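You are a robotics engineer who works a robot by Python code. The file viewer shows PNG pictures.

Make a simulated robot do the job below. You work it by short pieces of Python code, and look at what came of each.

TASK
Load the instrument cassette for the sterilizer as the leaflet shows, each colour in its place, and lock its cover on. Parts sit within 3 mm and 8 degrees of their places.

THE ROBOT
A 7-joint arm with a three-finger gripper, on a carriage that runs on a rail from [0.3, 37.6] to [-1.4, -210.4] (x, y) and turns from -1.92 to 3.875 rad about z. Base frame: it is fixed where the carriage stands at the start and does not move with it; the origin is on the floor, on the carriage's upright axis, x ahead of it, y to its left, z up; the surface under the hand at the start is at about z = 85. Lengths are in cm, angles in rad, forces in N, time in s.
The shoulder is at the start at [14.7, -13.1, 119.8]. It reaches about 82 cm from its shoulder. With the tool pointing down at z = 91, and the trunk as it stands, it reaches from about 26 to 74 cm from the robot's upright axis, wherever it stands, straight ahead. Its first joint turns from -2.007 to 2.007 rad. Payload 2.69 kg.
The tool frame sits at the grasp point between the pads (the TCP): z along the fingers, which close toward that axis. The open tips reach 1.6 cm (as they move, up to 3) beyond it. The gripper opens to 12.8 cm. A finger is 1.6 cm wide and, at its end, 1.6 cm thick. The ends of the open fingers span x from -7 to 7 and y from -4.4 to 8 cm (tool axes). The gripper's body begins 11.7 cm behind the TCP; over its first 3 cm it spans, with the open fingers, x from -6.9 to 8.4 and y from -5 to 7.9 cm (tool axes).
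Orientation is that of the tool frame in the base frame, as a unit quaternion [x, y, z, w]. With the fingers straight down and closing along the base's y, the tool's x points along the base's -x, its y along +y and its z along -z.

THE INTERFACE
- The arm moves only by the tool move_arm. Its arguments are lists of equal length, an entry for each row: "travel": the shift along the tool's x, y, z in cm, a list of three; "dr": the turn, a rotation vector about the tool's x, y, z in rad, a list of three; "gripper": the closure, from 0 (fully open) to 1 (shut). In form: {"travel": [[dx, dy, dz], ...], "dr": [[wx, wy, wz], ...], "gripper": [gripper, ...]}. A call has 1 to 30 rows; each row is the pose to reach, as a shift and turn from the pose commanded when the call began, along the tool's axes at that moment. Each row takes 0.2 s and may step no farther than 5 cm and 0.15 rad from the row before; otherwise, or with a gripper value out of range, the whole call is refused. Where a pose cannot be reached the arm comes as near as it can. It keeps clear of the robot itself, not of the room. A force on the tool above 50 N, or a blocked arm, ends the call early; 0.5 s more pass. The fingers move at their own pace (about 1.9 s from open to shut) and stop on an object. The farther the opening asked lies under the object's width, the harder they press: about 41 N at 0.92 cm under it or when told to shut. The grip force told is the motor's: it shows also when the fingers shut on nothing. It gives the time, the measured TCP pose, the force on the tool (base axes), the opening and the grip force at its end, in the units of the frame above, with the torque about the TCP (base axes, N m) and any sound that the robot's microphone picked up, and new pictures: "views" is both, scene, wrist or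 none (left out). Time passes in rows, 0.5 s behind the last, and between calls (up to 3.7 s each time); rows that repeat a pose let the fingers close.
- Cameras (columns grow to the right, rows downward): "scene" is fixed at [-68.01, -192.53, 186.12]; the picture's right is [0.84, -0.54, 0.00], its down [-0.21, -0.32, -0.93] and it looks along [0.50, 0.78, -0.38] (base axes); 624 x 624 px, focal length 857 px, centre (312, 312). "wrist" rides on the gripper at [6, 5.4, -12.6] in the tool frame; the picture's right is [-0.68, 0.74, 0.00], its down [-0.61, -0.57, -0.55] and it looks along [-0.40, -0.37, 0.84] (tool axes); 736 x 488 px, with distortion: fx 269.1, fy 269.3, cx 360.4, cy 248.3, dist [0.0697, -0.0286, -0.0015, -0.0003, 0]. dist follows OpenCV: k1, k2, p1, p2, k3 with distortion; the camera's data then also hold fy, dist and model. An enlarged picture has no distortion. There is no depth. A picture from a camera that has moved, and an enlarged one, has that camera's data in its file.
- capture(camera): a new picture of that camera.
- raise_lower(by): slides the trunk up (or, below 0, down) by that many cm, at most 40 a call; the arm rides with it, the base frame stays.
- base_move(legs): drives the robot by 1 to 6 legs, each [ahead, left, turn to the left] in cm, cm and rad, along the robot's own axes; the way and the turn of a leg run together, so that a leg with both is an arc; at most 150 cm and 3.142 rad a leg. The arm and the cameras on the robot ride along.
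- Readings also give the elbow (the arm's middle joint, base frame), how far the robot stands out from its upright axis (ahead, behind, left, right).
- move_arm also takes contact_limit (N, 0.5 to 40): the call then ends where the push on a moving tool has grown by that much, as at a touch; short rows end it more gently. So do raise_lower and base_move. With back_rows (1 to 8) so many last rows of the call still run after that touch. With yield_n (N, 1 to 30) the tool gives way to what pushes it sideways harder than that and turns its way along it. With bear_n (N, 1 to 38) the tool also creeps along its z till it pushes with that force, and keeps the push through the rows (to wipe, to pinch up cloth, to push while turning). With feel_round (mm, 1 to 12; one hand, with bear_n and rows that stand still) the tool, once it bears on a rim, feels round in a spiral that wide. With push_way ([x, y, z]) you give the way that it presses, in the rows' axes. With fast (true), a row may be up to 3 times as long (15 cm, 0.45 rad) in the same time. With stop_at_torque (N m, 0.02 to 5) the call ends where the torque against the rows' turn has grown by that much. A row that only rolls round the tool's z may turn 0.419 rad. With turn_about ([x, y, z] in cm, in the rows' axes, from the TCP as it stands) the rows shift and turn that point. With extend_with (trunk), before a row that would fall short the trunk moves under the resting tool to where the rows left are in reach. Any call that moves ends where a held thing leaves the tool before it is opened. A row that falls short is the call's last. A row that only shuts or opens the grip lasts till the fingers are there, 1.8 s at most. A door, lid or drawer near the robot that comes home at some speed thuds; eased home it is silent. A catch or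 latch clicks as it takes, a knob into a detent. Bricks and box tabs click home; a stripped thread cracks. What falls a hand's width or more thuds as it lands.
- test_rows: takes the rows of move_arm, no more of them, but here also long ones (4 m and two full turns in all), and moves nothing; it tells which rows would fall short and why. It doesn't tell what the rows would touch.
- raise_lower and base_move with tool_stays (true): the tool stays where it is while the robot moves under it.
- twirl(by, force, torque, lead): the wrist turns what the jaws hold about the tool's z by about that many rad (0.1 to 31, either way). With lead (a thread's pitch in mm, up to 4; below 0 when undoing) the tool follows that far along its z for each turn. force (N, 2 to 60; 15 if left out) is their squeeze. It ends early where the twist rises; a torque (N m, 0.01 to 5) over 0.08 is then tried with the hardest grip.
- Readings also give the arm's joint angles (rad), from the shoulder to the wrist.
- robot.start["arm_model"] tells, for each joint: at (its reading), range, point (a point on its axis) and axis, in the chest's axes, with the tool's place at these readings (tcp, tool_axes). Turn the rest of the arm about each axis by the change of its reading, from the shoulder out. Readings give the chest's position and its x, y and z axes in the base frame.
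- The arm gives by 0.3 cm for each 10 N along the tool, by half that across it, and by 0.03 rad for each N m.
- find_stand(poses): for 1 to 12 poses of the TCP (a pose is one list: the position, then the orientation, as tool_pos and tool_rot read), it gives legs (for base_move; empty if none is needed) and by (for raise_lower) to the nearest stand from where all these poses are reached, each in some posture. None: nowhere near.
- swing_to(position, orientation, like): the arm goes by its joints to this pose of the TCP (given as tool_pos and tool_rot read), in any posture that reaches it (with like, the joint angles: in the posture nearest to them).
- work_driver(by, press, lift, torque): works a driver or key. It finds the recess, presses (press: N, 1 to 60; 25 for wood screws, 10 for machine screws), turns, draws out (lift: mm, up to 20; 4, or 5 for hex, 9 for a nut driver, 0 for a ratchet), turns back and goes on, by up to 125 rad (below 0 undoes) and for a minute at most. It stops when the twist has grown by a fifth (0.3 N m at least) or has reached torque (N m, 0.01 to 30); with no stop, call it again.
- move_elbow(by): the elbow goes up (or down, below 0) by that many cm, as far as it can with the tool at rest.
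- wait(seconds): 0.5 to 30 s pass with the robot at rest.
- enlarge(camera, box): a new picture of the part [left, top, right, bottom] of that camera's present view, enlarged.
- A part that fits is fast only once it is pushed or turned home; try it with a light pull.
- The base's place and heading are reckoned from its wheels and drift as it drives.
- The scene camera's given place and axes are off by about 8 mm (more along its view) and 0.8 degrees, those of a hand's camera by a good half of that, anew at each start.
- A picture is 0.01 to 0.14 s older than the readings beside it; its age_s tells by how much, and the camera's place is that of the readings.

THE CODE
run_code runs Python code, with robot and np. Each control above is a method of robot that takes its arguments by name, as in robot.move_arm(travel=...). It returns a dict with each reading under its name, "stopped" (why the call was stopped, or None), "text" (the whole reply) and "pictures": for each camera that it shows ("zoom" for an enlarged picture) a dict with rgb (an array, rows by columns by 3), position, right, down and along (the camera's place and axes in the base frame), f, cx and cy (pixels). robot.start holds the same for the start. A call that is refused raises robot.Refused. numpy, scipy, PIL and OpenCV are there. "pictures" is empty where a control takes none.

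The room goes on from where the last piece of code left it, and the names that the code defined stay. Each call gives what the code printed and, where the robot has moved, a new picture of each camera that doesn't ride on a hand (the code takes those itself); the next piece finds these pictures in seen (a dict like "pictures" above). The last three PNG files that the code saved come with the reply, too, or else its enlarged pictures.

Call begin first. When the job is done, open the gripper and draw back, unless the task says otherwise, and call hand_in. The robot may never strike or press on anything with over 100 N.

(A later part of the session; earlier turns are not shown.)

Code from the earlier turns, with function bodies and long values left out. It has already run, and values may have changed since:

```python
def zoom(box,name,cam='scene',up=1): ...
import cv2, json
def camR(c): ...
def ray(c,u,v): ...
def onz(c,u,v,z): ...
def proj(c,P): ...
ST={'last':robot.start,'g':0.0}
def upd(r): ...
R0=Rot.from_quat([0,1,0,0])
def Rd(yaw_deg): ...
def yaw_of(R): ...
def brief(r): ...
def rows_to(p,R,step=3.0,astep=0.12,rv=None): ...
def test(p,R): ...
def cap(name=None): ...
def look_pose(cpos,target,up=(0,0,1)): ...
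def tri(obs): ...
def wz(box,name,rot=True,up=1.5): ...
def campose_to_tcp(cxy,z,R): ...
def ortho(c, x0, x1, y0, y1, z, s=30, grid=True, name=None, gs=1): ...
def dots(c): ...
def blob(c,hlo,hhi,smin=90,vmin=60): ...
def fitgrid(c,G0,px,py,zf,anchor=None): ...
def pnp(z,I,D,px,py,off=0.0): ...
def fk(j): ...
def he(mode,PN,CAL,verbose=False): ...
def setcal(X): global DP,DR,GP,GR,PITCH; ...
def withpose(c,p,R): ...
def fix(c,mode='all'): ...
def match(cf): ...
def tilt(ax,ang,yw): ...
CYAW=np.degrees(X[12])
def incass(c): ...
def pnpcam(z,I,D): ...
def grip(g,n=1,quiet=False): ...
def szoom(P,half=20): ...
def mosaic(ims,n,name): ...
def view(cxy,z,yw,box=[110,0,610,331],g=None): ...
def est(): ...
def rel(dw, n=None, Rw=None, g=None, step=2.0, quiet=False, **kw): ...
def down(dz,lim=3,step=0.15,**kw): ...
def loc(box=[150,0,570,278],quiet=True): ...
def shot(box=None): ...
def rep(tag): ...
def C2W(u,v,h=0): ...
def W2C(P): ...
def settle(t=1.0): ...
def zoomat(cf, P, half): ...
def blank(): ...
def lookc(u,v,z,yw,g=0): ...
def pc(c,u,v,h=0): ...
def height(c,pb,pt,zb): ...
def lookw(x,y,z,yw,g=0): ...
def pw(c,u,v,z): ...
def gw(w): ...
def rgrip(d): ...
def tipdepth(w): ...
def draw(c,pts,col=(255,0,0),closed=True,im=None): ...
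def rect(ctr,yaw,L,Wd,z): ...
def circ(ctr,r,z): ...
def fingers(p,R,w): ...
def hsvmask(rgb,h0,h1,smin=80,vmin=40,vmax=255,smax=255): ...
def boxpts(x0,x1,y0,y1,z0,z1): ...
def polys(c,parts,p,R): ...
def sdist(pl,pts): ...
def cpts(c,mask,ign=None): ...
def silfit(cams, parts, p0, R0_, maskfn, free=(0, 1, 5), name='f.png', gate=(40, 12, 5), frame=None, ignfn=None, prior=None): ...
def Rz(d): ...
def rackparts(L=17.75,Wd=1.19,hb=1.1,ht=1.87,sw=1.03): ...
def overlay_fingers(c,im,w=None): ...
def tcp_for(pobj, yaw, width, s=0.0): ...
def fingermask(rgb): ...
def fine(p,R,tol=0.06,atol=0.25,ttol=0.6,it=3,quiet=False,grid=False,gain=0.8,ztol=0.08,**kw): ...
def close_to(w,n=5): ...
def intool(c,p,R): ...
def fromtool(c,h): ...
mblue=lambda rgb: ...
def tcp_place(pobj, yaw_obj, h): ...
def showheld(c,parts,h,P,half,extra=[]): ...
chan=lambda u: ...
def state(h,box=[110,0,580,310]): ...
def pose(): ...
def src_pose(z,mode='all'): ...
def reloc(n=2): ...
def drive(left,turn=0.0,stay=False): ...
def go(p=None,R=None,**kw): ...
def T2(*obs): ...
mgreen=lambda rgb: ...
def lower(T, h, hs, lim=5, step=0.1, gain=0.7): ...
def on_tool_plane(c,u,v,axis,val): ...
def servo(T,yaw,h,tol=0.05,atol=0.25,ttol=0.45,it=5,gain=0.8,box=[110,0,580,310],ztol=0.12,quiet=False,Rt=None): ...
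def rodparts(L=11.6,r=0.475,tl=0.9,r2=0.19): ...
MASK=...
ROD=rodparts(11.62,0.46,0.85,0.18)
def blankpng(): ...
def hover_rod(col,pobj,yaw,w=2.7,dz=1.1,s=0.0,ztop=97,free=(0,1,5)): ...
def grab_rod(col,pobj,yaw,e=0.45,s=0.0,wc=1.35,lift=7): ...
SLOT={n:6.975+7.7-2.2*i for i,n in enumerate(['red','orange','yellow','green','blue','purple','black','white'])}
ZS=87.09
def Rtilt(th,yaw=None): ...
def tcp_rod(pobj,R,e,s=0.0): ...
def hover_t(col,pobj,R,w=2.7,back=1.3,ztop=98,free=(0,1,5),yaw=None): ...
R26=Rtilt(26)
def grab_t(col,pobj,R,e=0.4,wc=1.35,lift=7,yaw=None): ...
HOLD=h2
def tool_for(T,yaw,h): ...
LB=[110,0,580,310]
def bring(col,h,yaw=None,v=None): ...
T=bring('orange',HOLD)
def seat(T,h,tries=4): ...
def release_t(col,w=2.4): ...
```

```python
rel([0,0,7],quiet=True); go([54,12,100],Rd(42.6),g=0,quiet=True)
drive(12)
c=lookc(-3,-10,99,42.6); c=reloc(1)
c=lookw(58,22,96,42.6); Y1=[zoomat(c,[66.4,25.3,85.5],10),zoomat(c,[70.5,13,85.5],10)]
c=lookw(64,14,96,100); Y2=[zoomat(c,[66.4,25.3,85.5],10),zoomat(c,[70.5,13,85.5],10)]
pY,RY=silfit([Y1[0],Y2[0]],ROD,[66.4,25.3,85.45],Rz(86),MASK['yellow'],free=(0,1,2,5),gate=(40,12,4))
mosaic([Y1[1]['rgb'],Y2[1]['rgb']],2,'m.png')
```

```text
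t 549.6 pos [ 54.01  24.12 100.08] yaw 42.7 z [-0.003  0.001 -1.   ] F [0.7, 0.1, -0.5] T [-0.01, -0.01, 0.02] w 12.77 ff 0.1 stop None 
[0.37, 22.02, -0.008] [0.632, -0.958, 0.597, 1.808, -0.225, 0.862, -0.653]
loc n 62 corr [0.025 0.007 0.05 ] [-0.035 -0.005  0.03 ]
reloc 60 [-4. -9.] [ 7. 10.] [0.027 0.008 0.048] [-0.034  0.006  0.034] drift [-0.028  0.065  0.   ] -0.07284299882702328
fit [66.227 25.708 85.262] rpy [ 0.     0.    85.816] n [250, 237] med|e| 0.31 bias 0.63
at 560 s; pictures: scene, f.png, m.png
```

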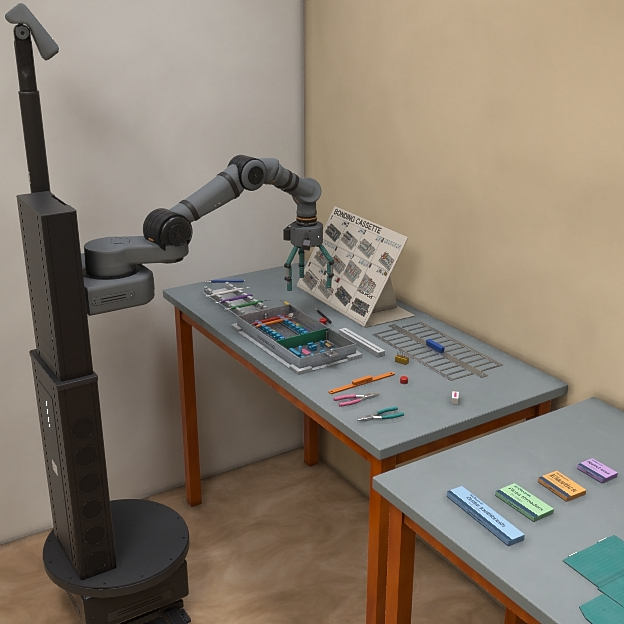

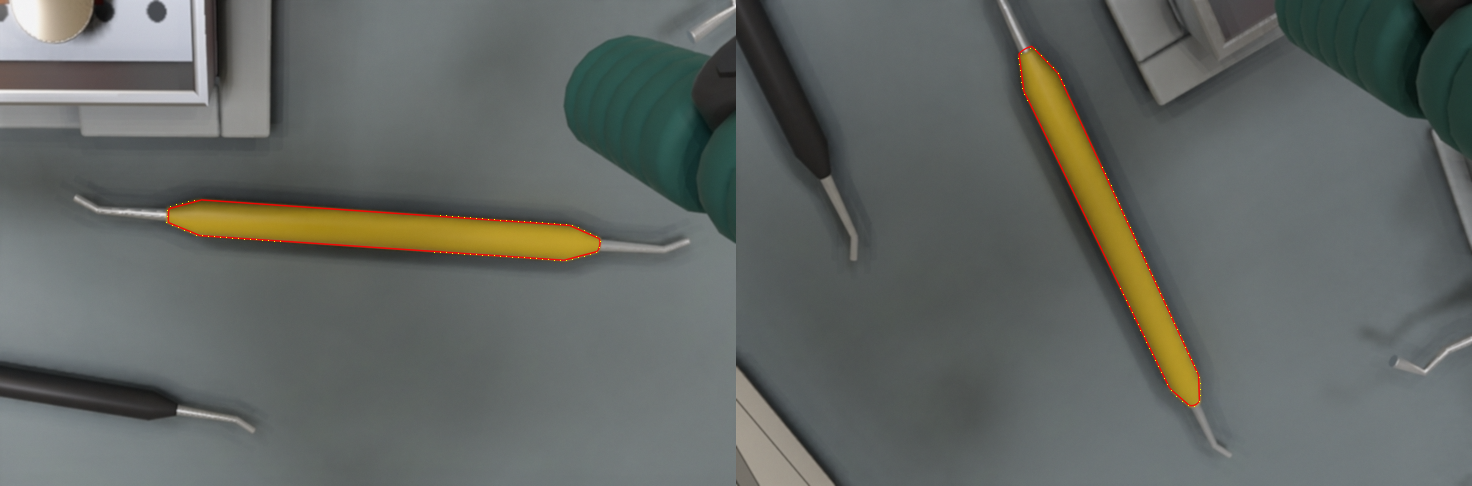

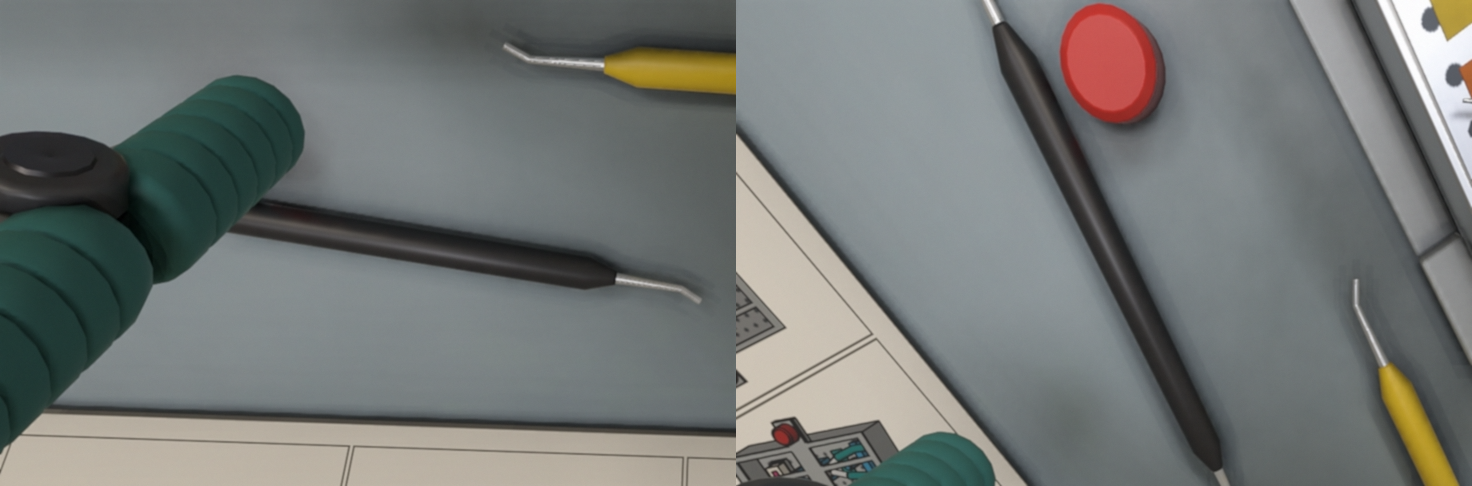

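```python
rel([-3,0,3],quiet=True); go([62,22,99],Rd(0),quiet=True)
Rv_=Rd(-94.2)
pobj,Robj=hover_t('yellow',[66.2,25.66,85.43],Rv_,w=3.0,yaw=-94.2); print(ST['last']['joint angles'])
```

```text
fit [66.145 25.629 85.43 ] rpy [  0.      0.    -93.925] n [112] med|e| 0.21 bias 0.01
[0.319, -0.529, 1.059, 1.297, -0.243, 0.918, 1.604]
at 572 s; pictures: scene, f.png
```

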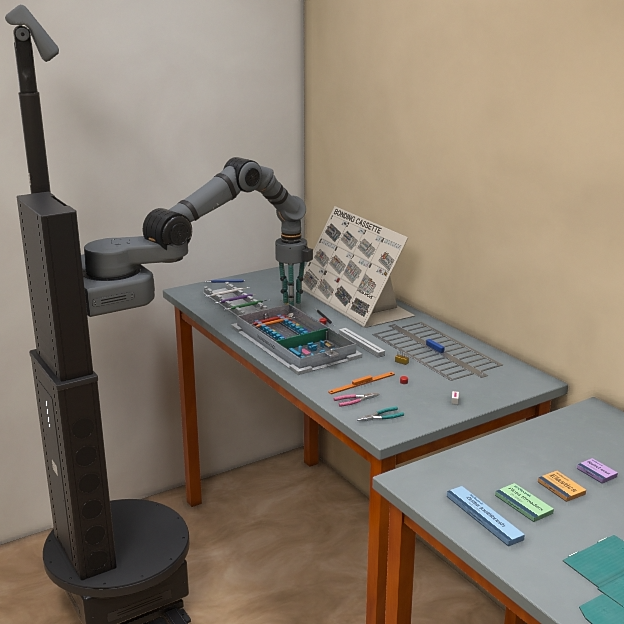

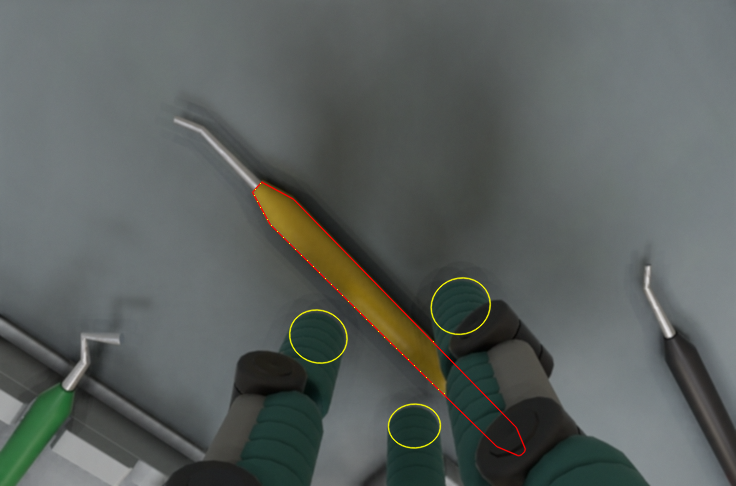

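```python
RB=[170,40,520,271]
def grab_table(col,pobj,yaw,s=0.0,wc=1.35,lift=8):
    R=Rd(yaw); p=tcp_rod(pobj,R,0.15,s); w=ST['last']['gripper_width']
    r=go(p,R,step=0.25,contact_limit=3)
    if r['stopped']: print('touched on the way'); return None
    for k in range(4):
        settle(0.8); c=fix(shot(RB)); p2,R2=silfit([c],ROD,pobj,Rz(yaw),MASK[col],gate=(20,8,4),prior=[1,1,0.3]); h=intool(c,p2,R2)
        d=c['R'].apply([h[0][0]-s,h[0][1]-0.40,0]); d[2]=0; print('  off',d,h[0])
        if abs(h[0][1]-0.40)<0.06 and abs(h[0][0]-s)<0.2: break
        rel(d*0.8,contact_limit=3,quiet=True)
    r=down(0.7,lim=2.5,step=0.05); settle(0.6)
    c=fix(shot(RB)); print('touch z',c['p'][2]-tipdepth(w))
    zr=c['p'][2]-tipdepth(w)+0.45
    p2,R2=silfit([c],ROD,[*p2[:2],zr],R2,MASK[col],gate=(20,8,4),prior=[1,1,0.3],name='f0.png'); h=intool(c,p2,R2); print('before closing',h[0])
    r=close_to(wc,6); settle(0.8); print('F',ST['last'].get('mean force'))
    h=(np.array([h[0][0],0.40,h[0][2]]),R0.inv())
    rel([0,0,1.0],step=0.25,contact_limit=8,quiet=True); settle(0.5)
    c=fix(shot(RB)); p2,R2=silfit([c],ROD,*fromtool(c,h),MASK[col],free=(0,1,5),gate=(20,8,4),prior=[0.5,0.3,0.2])
    h2=intool(c,p2,R2); print('hold',h[0],h2[0],(h2[1].inv()*R0.inv()).as_euler('xyz',degrees=True))
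    if lift: rel([0,0,lift-1],step=1.5,contact_limit=8)
    return h2
HOLD=grab_table('yellow',pobj,-94.0)
```

```text
t 574.0 pos [65.78 25.7  88.38] yaw -94.3 z [-0.004  0.002 -1.   ] F [0.2, -0.1, 0.3] T [0.01, 0.0, 0.01] w 3.05 ff 0.1 stop None 
fit [66.139 25.597 85.43 ] rpy [  0.      0.    -94.274] n [33] med|e| 0.26 bias -0.03
  off [-0.075  0.1    0.   ] [0.094 0.318 2.947]
fit [66.134 25.646 85.43 ] rpy [  0.      0.    -94.063] n [51] med|e| 0.18 bias 0.20
  off [0.045 0.036 0.   ] [0.04  0.443 2.873]
t 578.9 pos [65.59 25.69 87.96] yaw -94.3 z [-0.003  0.    -1.   ] F [0.4, -0.9, 0.1] T [0.02, -0.01, -0.01] w 3.05 ff 0.0 stop stopped in row 11: the force on the tool changed by as much as was asked; the commanded pose now lies on the row's line, as far along as the tool got 
touch z 84.98472441080692
fit [66.078 25.622 85.435] rpy [  0.      0.    -94.146] n [56] med|e| 0.20 bias 0.02
before closing [0.193 0.381 2.57 ]
t 581.0 pos [65.76 25.47 88.01] yaw -94.3 z [-0.003  0.    -1.   ] F [-0.1, -0.7, 0.0] T [0.03, -0.01, -0.03] w 1.71 ff 12.1 stop None 
F [0.0, 0.15, 0.18]
fit [66.172 25.614 86.302] rpy [ -0.197  -0.011 -94.041] n [110] med|e| 0.28 bias 0.75
hold [0.193 0.4   2.57 ] [0.174 0.436 2.57 ] [ 0.     0.    -0.349]
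t 586.9 pos [65.75 25.5  95.9 ] yaw -94.3 z [-0.003  0.    -1.   ] F [0.7, 0.7, 0.2] T [0.0, -0.01, 0.0] w 1.71 ff 12.6 stop None
at 587 s; pictures: scene, f0.png, f.png
```

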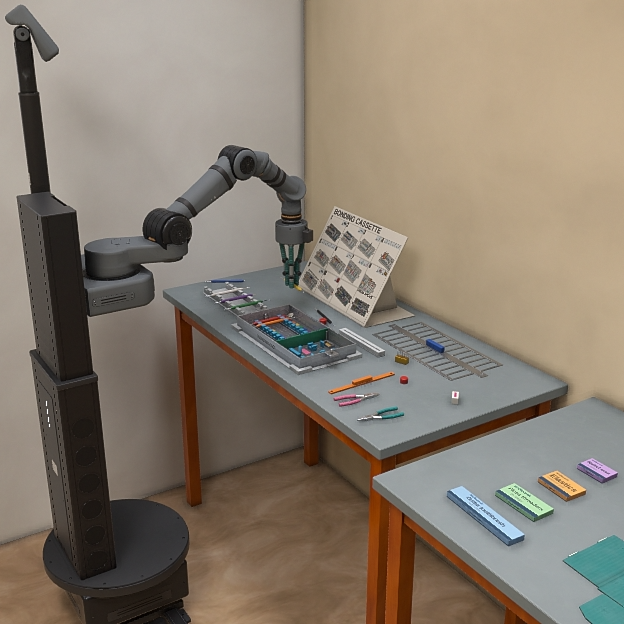

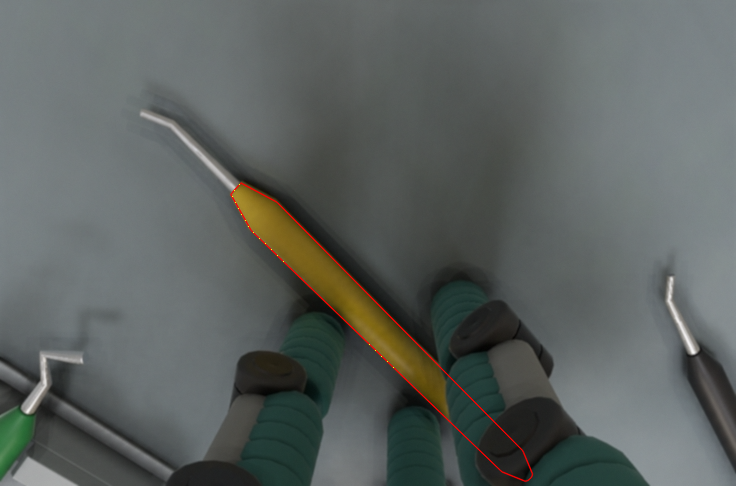

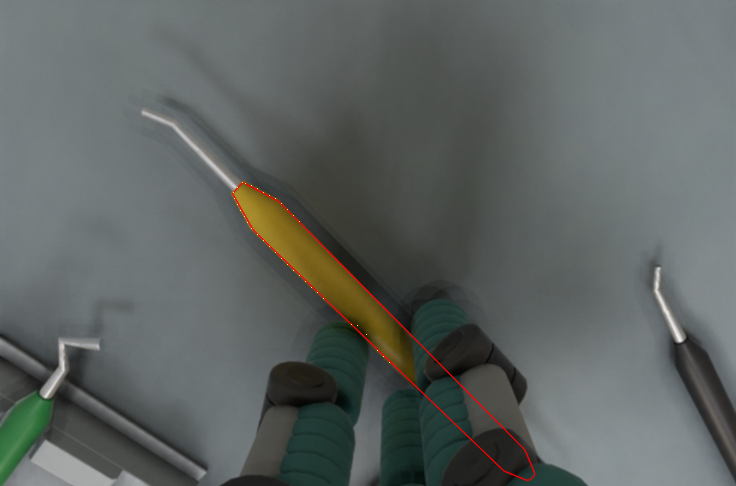

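```python
HOLD=(np.array([0.17,0.41,2.57]),R0.inv())
TS=np.array([53.21,52.66,ZS])
def over_stand(h,TS):
    p,R=tool_for(TS+[0,0,6],CYAW,h); go(p,R,step=2.5,astep=0.1,quiet=True); settle(0.5)
    p,R=tool_for(TS+[0,0,1.15],CYAW,h); go(p,R,step=0.7,contact_limit=3,quiet=True); fine(p,R,tol=0.07,it=3)
    c=fix(shot(RB)); po,Ro=fromtool(c,h)
    z=zoomat(c,po+[-4,0,-0.5],2.5); im=z['rgb'].copy()
    for zz in (0.35,): im=draw(z,rect(TS+Rz(CYAW).apply([-4,0,0]),CYAW,1.2,1.1,ZS+zz),(255,255,0),im=im)
    for q in polys(z,ROD,po,Ro): cv2.polylines(im,[np.round((q-.5)*16).astype(np.int32)],True,(255,0,0),1,cv2.LINE_AA,4)
    mosaic([im,c['rgb']],2,'m.png'); return c,z
go([58,35,96],Rd(-60),quiet=True)
c,z=over_stand(HOLD,TS)
```

```text
fine 0 err [ 0.164  0.076 -0.034] [-0.098  0.212 -0.094] 
  fine 1 err [0.188 0.04  0.013] [-0.08   0.154 -0.116] 
  fine 2 err [-0.033 -0.111  0.053] [-0.105  0.182 -0.148] 
  fine 3 err [-0.183  0.001 -0.081] [-0.06   0.178 -0.119]
at 599 s; pictures: scene, m.png
```

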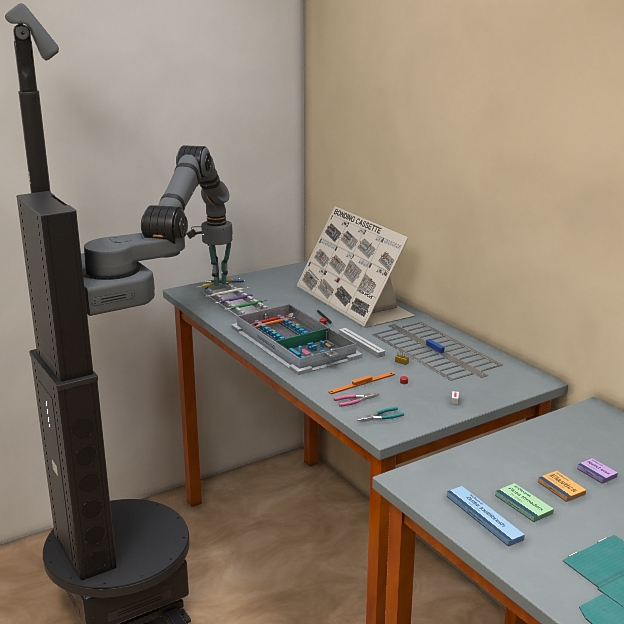

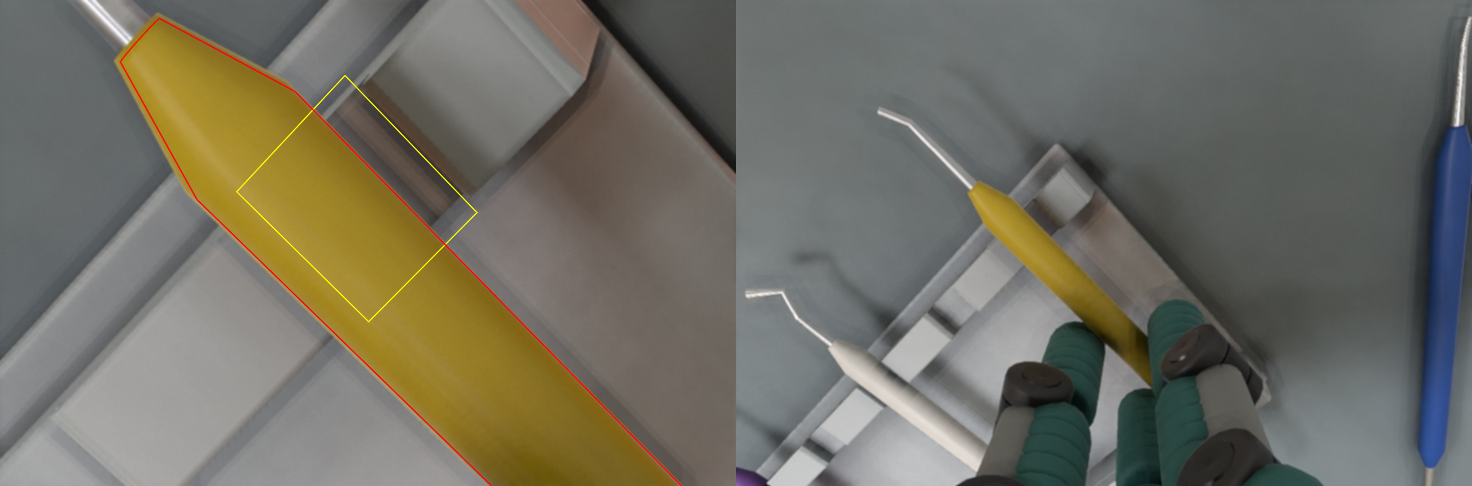

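```python
def seat_stand(h,TS):
    for hh in (0.4,-0.25,-0.25,-0.25):
        pe,Re=est(); po=pe+Re.apply(h[0]); d=TS+[0,0,hh]-po; d[:2]*=0.7
        r=rel(d,n=max(2,int(abs(d[2])/0.06)),contact_limit=3); settle(0.6); pe,Re=est(); po=pe+Re.apply(h[0]); print('  rod-seat',po-TS,ST['last'].get('mean force'))
        if po[2]-TS[2]<0.1: return True
    return False
if seat_stand(HOLD,TS):
    close_to(2.6,5); rel([0,0,1.5],step=0.3,contact_limit=3,quiet=True); rel([0,0,6],quiet=True)
    pobj,Robj=hover_t('yellow',TS,R26)
```

```text
t 602.3 pos [53.22 52.22 89.99] yaw -0.2 z [ 0.004  0.002 -1.   ] F [0.5, -0.5, -0.4] T [0.05, 0.02, 0.0] w 1.71 ff 12.1 stop None 
  rod-seat [-0.019 -0.058  0.376] [-0.08, -0.33, -0.31]
t 605.5 pos [53.3  52.33 89.69] yaw -0.2 z [ 0.004  0.002 -1.   ] F [1.4, -1.1, 0.4] T [0.01, 0.05, 0.02] w 1.71 ff 12.1 stop stopped in row 10: the force on the tool changed by as much as was asked; the commanded pose now lies on the row's line, as far along as the tool got 
  rod-seat [0.03  0.134 0.059] [0.32, -0.39, -0.07]
t 607.8 pos [53.31 52.33 89.69] yaw -0.2 z [ 0.002  0.002 -1.   ] F [0.4, 0.7, 0.4] T [-0.02, -0.01, 0.02] w 2.61 ff 0.3 stop None 
fit [53.172 52.787 87.09 ] rpy [ 0.     0.    -0.335] n [194] med|e| 0.24 bias 0.24
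at 617 s; pictures: scene, f.png
```

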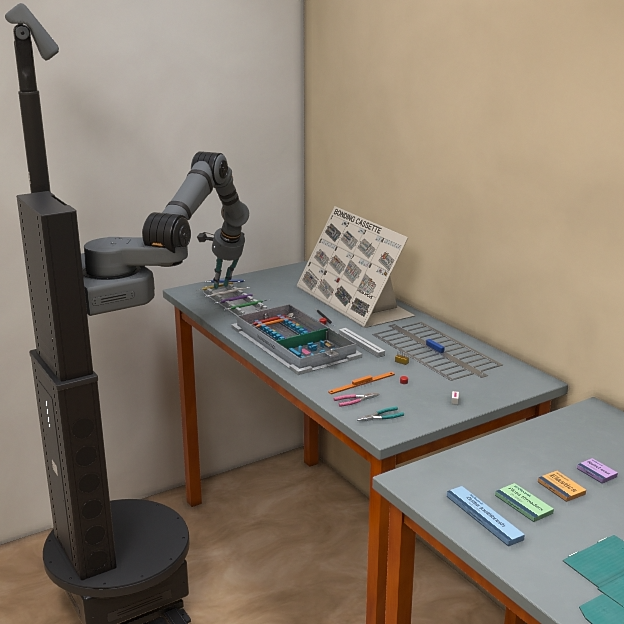

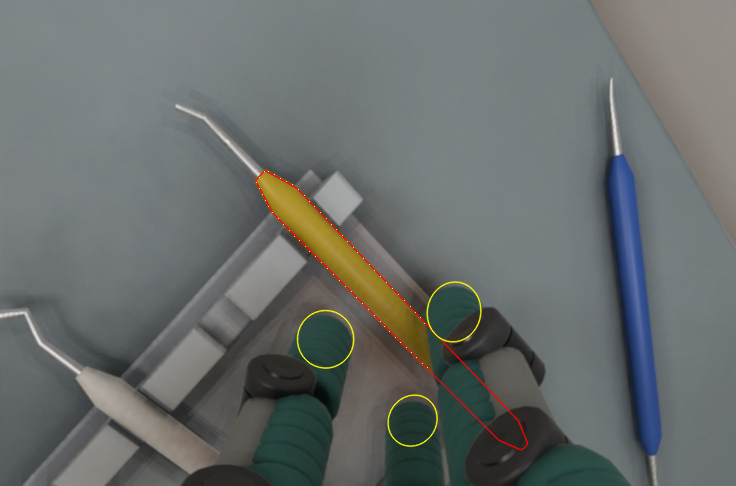

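```python
h1,HOLD=grab_t('yellow',[53.18,52.77,ZS],R26)
T=bring('yellow',HOLD)
```

```text
t 619.2 pos [52.98 51.38 89.25] yaw -0.3 z [ 0.005  0.439 -0.899] F [0.1, 0.6, 1.5] T [-0.03, -0.01, 0.01] w 2.61 ff 0.1 stop None 
  fine 0 err [ 0.084 -0.037 -0.069] [ 0.07   0.129 -0.038] 
  fine 1 err [-0.016  0.108  0.011] [ 0.056  0.163 -0.102] 
  fine 2 err [-0.013  0.104  0.008] [ 0.056  0.165 -0.102] 
  fine 3 err [ 0.094 -0.033  0.024] [ 0.092  0.087 -0.085] 
t 627.0 pos [53.05 51.29 89.25] yaw -0.4 z [ 0.005  0.436 -0.9  ] F [0.8, -0.8, -0.8] T [0.01, -0.01, 0.02] w 1.71 ff 13.2 stop None 
F [-0.05, 0.09, -0.06]
by place [-0.069  0.453  2.546] [25.854 -0.077  0.001]
fit [53.143 52.852 88.594] rpy [ 0.047 -0.099 -0.411] n [178] med|e| 0.38 bias -0.09
hold [-0.069  0.41   2.546] [0.08  0.396 2.539] [25.854  0.    -0.035]
t 632.6 pos [53.14 51.54 96.11] yaw -0.2 z [ 0.003  0.436 -0.9  ] F [-0.5, 1.0, 0.1] T [-0.01, -0.04, 0.0] w 1.71 ff 12.7 stop None 
  servo 0 err [-0.187  0.309 -0.127] [-0.053 -0.111 -0.15 ] 53
  servo 1 err [-0.21   0.034  0.036] [-0.038 -0.096 -0.143] 52
  servo 2 err [-0.032 -0.103 -0.009] [-0.008 -0.072 -0.152] 47
t 646.4 pos [52.97 12.22 90.03] yaw -0.2 z [ 0.001  0.436 -0.9  ] F [0.4, 0.1, 0.0] T [-0.01, 0.01, -0.03] w 1.71 ff 11.8 stop None 
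  held at [-0.034 10.283  2.737] rpy [0.035 0.051 0.144] F [-0.03, 0.08, -0.1] T [-0.03, -0.05, -0.01] n 44
  servo 0 err [ 0.033 -0.011 -0.132] [-0.02  -0.08  -0.151] 44
[1.121, -0.937, 0.993, 1.623, 0.461, 0.864, -0.974]
at 648 s; pictures: scene, f.png, m.png
```

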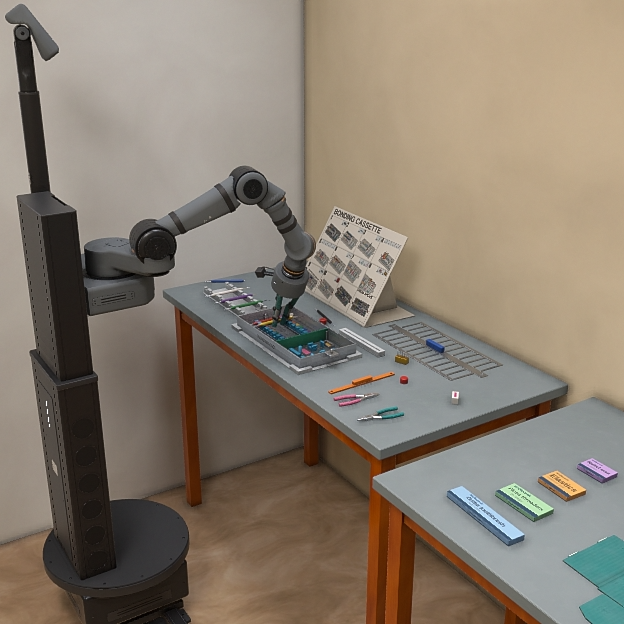

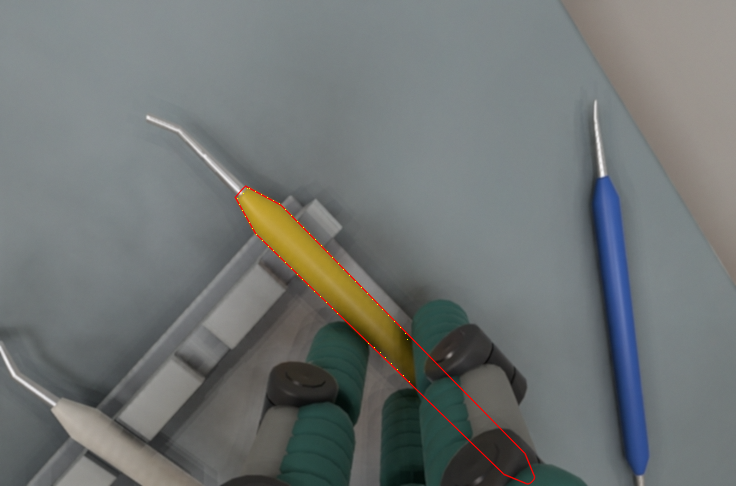

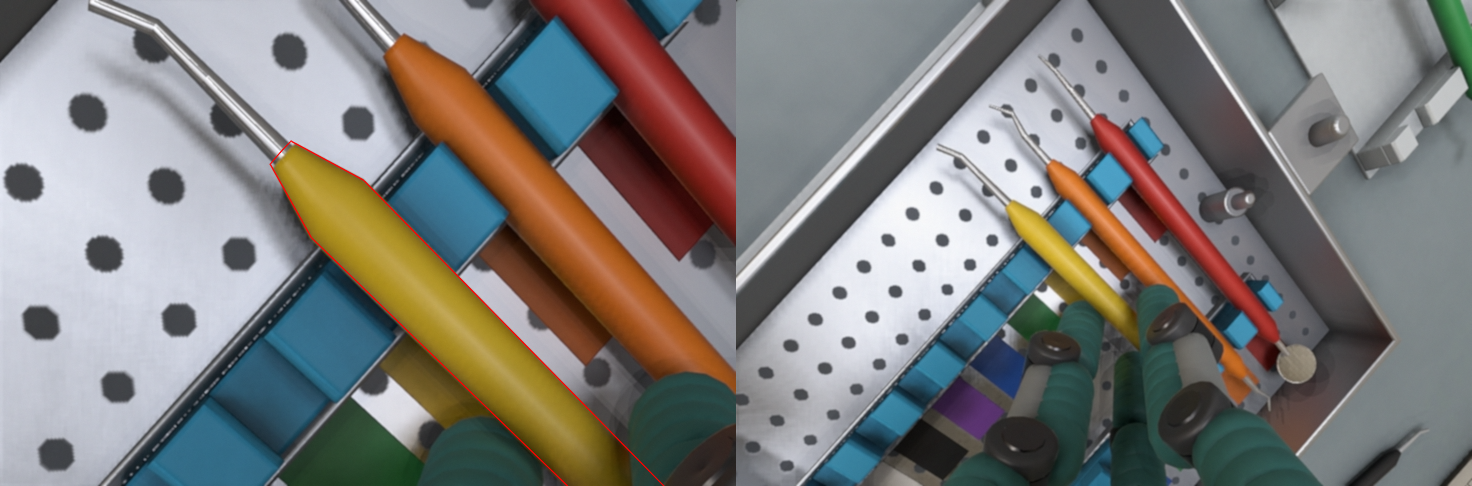

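```python
q=seat(T,HOLD); print(q)
if q[2]<1.66:
    release_t('yellow'); import shutil; shutil.copy('f.png','f1.png')
    rel([0,0,6],quiet=True)
    # green: the low fingers face the cassette's tab, so check the room there
    pg=np.array([53.03,32.33,ZS]); p=tcp_rod(pg,R26,0.4); print('tcp',p,'knuckles',[p+R26.apply([sx*2.9,-2.9,-0.7]) for sx in (1,-1)],'body',p+R26.apply([0,-5,-11.7]))
```

```text
t 651.1 pos [52.89 12.03 89.25] yaw -0.2 z [ 0.001  0.436 -0.9  ] F [-0.8, 1.1, -0.5] T [-0.02, 0.0, -0.01] w 1.71 ff 12.5 stop None 
  held at [-0.003 10.277  1.847] rpy [0.018 0.067 0.161] F [0.29, 0.12, -0.22] T [0.03, 0.03, 0.0] n 41
t 654.4 pos [53.04 12.15 88.95] yaw -0.2 z [ 0.001  0.436 -0.9  ] F [0.4, -0.3, -0.3] T [0.01, -0.03, -0.02] w 1.71 ff 12.2 stop stopped in row 9: the force on the tool changed by as much as was asked; the commanded pose now lies on the row's line, as far along as the tool got 
  held at [ 0.073 10.338  1.509] rpy [0.021 0.006 0.135] F [0.32, -0.53, 0.36] T [-0.02, -0.05, -0.03] n 39
[ 0.073 10.338  1.509]
t 657.9 pos [52.89 12.22 88.91] yaw -0.4 z [ 0.005  0.439 -0.899] F [-0.5, -0.1, -0.1] T [-0.03, -0.01, 0.0] w 2.36 ff 0.1 stop None 
t 661.7 pos [52.95 10.6  92.15] yaw -0.5 z [ 0.006  0.439 -0.899] F [0.0, -1.0, 0.5] T [-0.01, 0.0, -0.02] w 2.36 ff 0.1 stop None 
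fit [52.958 13.556 86.853] rpy [ 0.     0.    -0.471] n [224] med|e| 0.39 bias -0.48
yellow at [0.034 0.038 1.55 ]
tcp [53.018 30.839 89.212] knuckles [array([50.096, 27.948, 88.57 ]), array([55.896, 27.903, 88.57 ])] body [52.944 21.216 97.536]
at 664 s; pictures: scene, m.png, f.png, f1.png
```

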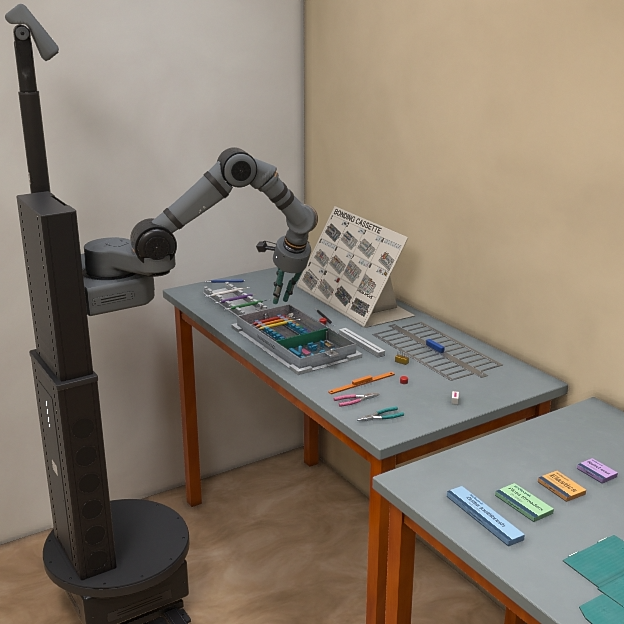

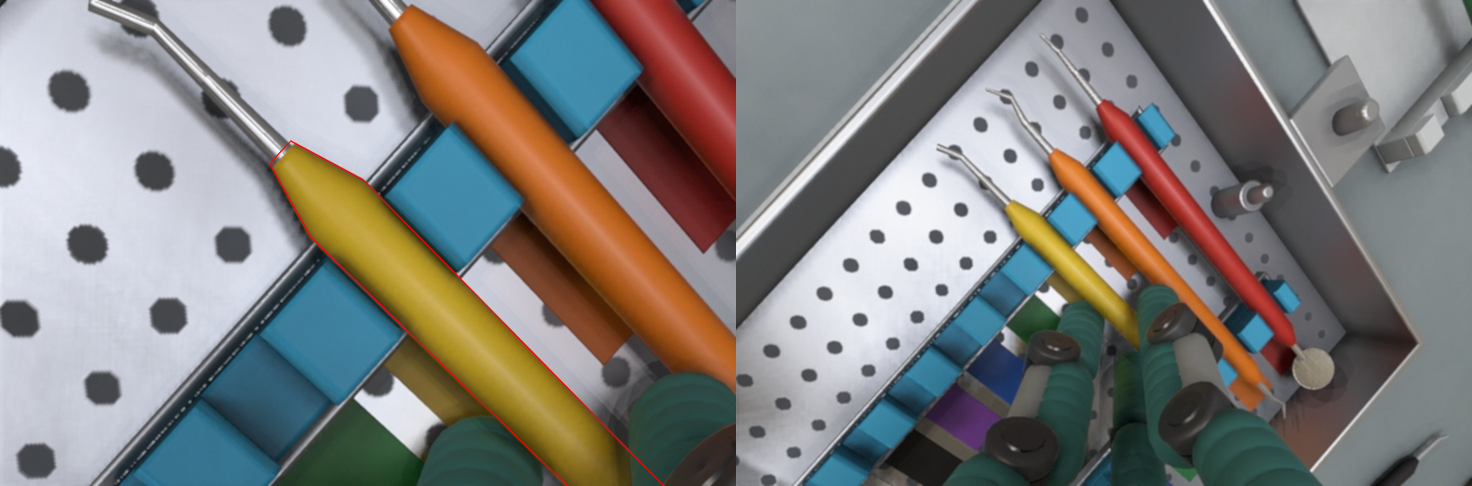

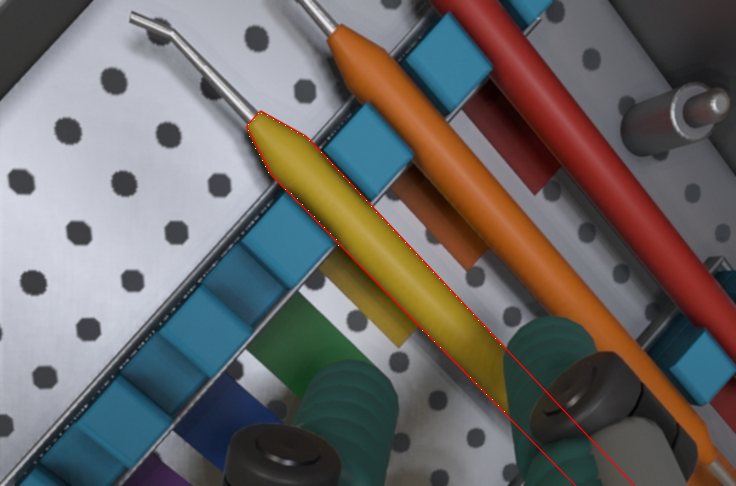

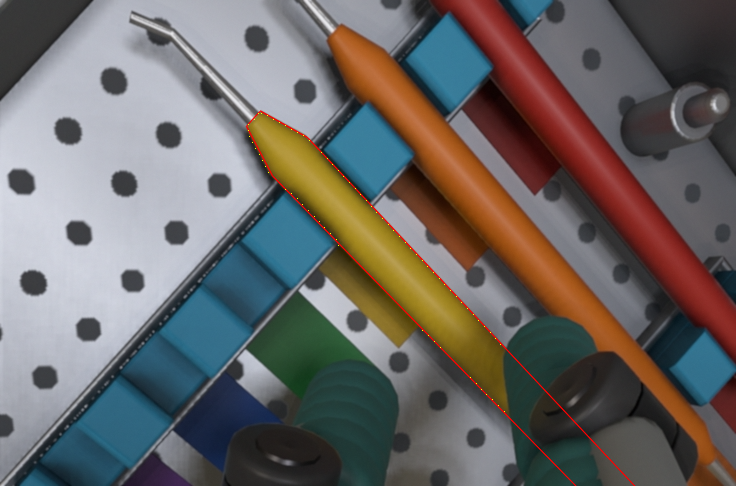

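```python
pobj,Robj=hover_t('green',pg,R26); print(ST['last']['joint angles'])
```

```text
fit [52.881 32.327 87.09 ] rpy [ 0.     0.    -0.292] n [192] med|e| 0.34 bias -1.33
[0.958, -1.203, 0.93, 1.737, 0.759, 0.648, -0.738]
at 673 s; pictures: scene, f.png
```

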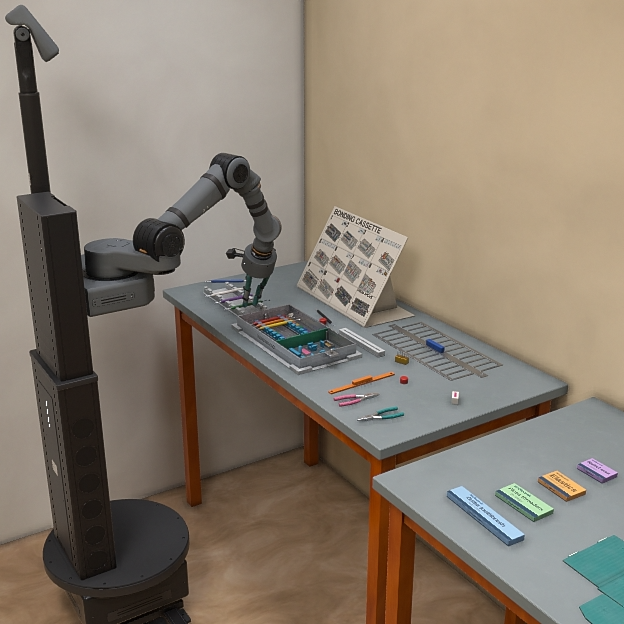

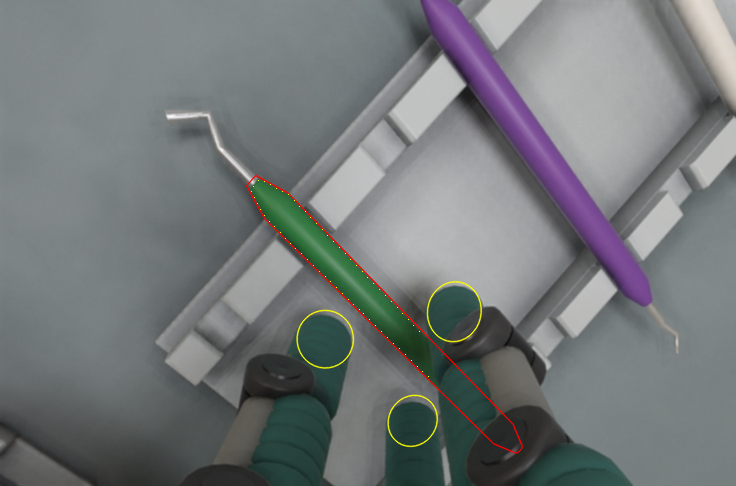

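```python
def fingermask(rgb):
    m=hsvmask(rgb,77,91,85,15,135)
    return cv2.morphologyEx(m.astype(np.uint8),cv2.MORPH_OPEN,np.ones((5,5),np.uint8))
MASK['green']=lambda rgb:hsvmask(rgb,55,74,70,20)
h1,HOLD=grab_t('green',[53.0,32.33,ZS],R26)
T=bring('green',HOLD)
```

```text
t 674.4 pos [53.12 30.7  89.51] yaw -0.5 z [ 0.004  0.436 -0.9  ] F [-0.3, -0.2, -0.4] T [-0.02, 0.0, -0.02] w 2.63 ff 0.2 stop None 
  fine 0 err [-0.107  0.115 -0.346] [ 0.142 -0.036  0.116] 
  fine 1 err [ 0.053  0.019 -0.023] [ 0.18  -0.044  0.115] 
t 678.9 pos [52.93 30.79 89.24] yaw -0.5 z [ 0.004  0.436 -0.9  ] F [-0.9, 0.1, -1.5] T [-0.02, 0.01, 0.02] w 1.76 ff 12.1 stop None 
F [-0.1, 0.14, 0.09]
by place [-0.045  0.426  2.581] [25.817  0.042 -0.114]
fit [53.017 32.231 88.485] rpy [ 0.03   0.061 -0.426] n [170] med|e| 0.31 bias -0.67
hold [-0.045  0.41   2.581] [-0.021  0.4    2.576] [25.817  0.    -0.128]
t 684.5 pos [52.94 30.98 96.19] yaw -0.5 z [ 0.006  0.436 -0.9  ] F [-0.2, 0.2, -0.2] T [0.01, -0.02, -0.01] w 1.72 ff 11.0 stop None 
  servo 0 err [-0.094  0.146 -0.028] [-0.184 -0.089 -0.166] 49
  servo 1 err [-0.028 -0.021 -0.009] [-0.183 -0.109 -0.154] 54
t 695.0 pos [52.75  9.91 90.15] yaw -0.4 z [ 0.002  0.439 -0.899] F [-0.8, -0.2, 0.1] T [0.01, -0.05, 0.0] w 1.72 ff 11.4 stop None 
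  held at [-0.09   8.102  2.778] rpy [0.191 0.131 0.163] F [-0.09, -0.12, -0.25] T [0.01, 0.0, 0.0] n 47
  servo 0 err [ 0.089 -0.028 -0.178] [-0.197 -0.127 -0.161] 46
  servo 1 err [ 0.088 -0.023 -0.07 ] [-0.204 -0.142 -0.152] 48
  servo 2 err [0.002 0.026 0.034] [-0.184 -0.151 -0.16 ] 49
[1.133, -0.899, 1.016, 1.585, 0.419, 0.901, -1.002]
at 700 s; pictures: scene, f.png, m.png
```

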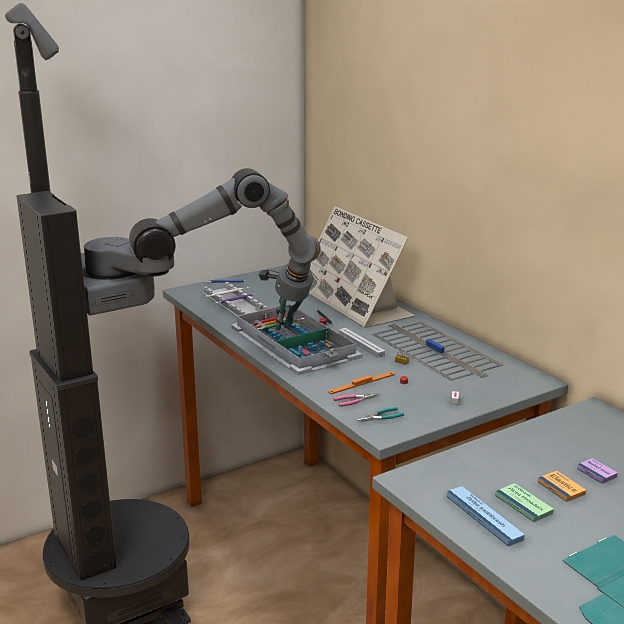

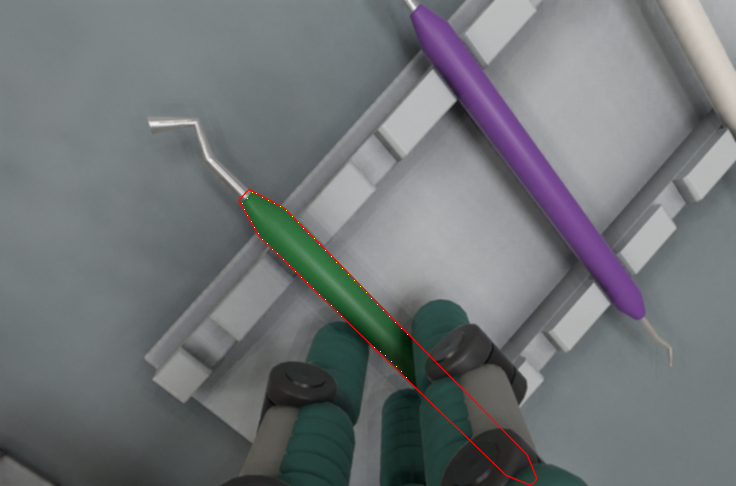

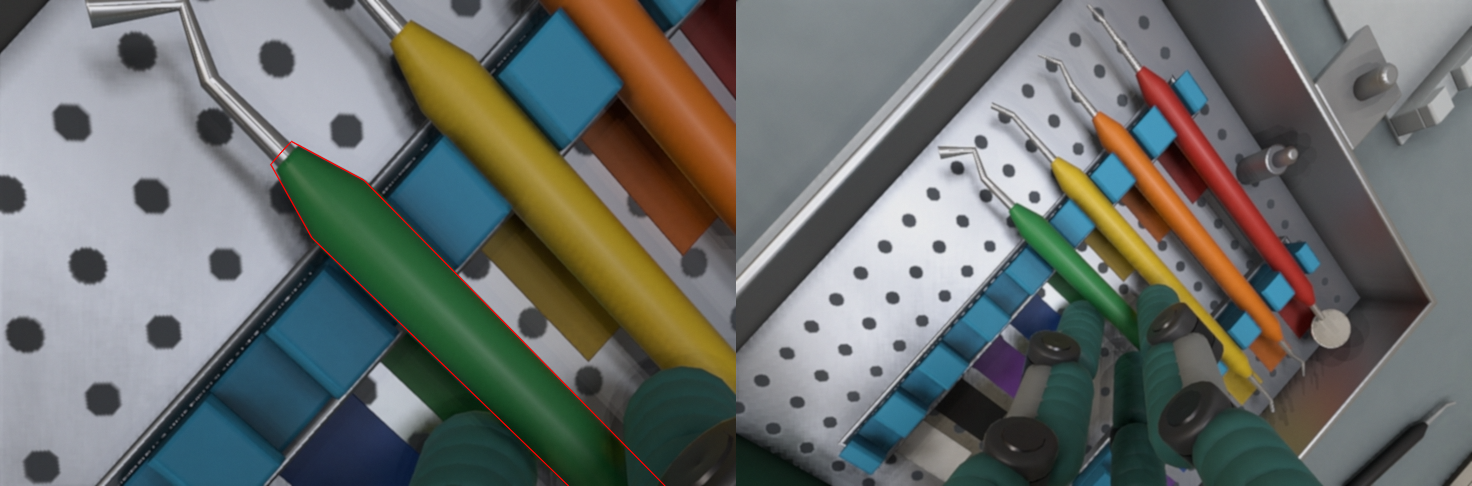

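```python
HOLD=(HOLD[0]+[-0.06,0,0],HOLD[1])
q=seat(T,HOLD); print(q)
if q[2]<1.66:
    release_t('green'); shutil.copy('f.png','f1.png')
    rel([0,0,7],quiet=True); go([54,20,100],Rd(42.6),g=0,quiet=True)
    drive(14)
    c=lookc(-3,-8,99,42.6); c=reloc(1)
    go([54,40,100],Rd(42.6),quiet=True)
    c=lookw(52,58,96,42.6); U1=zoomat(c,[60.5,59,85.5],12)
    c=lookw(56,49,96,100); U2=zoomat(c,[60.5,59,85.5],12)
    pB,RB_=silfit([U1,U2],ROD,[60.4,59.3,85.43],Rz(-32),MASK['blue'],free=(0,1,5),gate=(60,20,8,4))
```

```text
t 702.5 pos [52.79  9.86 89.31] yaw -0.2 z [ 0.001  0.44  -0.898] F [-0.2, 0.2, 0.8] T [0.01, -0.01, 0.03] w 1.72 ff 10.6 stop None 
  held at [0.055 8.065 1.868] rpy [0.185 0.077 0.195] F [-0.03, 0.24, -0.48] T [-0.02, 0.04, 0.02] n 46
t 705.4 pos [52.73  9.85 88.87] yaw -0.4 z [ 0.003  0.44  -0.898] F [0.7, 0.5, 2.0] T [0.08, -0.03, -0.02] w 1.72 ff 11.0 stop None 
  held at [-0.092  8.102  1.511] rpy [0.292 0.025 0.115] F [0.88, 0.24, 2.59] T [0.06, -0.03, 0.0] n 39
[-0.092  8.102  1.511]
t 708.5 pos [52.69  9.83 88.88] yaw -0.3 z [ 0.001  0.439 -0.899] F [0.0, 0.6, 0.7] T [0.01, 0.01, 0.04] w 2.45 ff 0.3 stop None 
t 712.3 pos [52.62  8.22 92.18] yaw -0.3 z [ 0.001  0.439 -0.899] F [0.4, -0.3, 0.7] T [-0.03, -0.01, -0.02] w 2.45 ff 0.1 stop None 
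fit [52.774 11.312 86.853] rpy [ 0.     0.    -0.408] n [208] med|e| 0.29 bias -0.51
green at [-0.133 -0.008  1.55 ]
t 718.4 pos [54.31 34.24 99.78] yaw 42.6 z [ 0.001 -0.002 -1.   ] F [-0.1, -0.5, -0.4] T [0.01, -0.03, -0.05] w 12.81 ff 0.0 stop None 
[0.3, 36.3, -0.006] [0.831, -1.094, 0.639, 1.733, -0.239, 0.895, -0.719]
loc n 74 corr [-0.05   0.01   0.008] [0.014 0.02  0.005]
reloc 75 [-4. -9.] [7. 9.] [-0.049  0.008  0.005] [ 0.016  0.023 -0.001] drift [-0.077  0.074  0.   ] -0.07405524027954523
fit [60.292 59.522 85.43 ] rpy [  0.      0.    -31.386] n [323, 367] med|e| 1.29 bias -0.32
at 732 s; pictures: scene, m.png, f1.png, f.png
```

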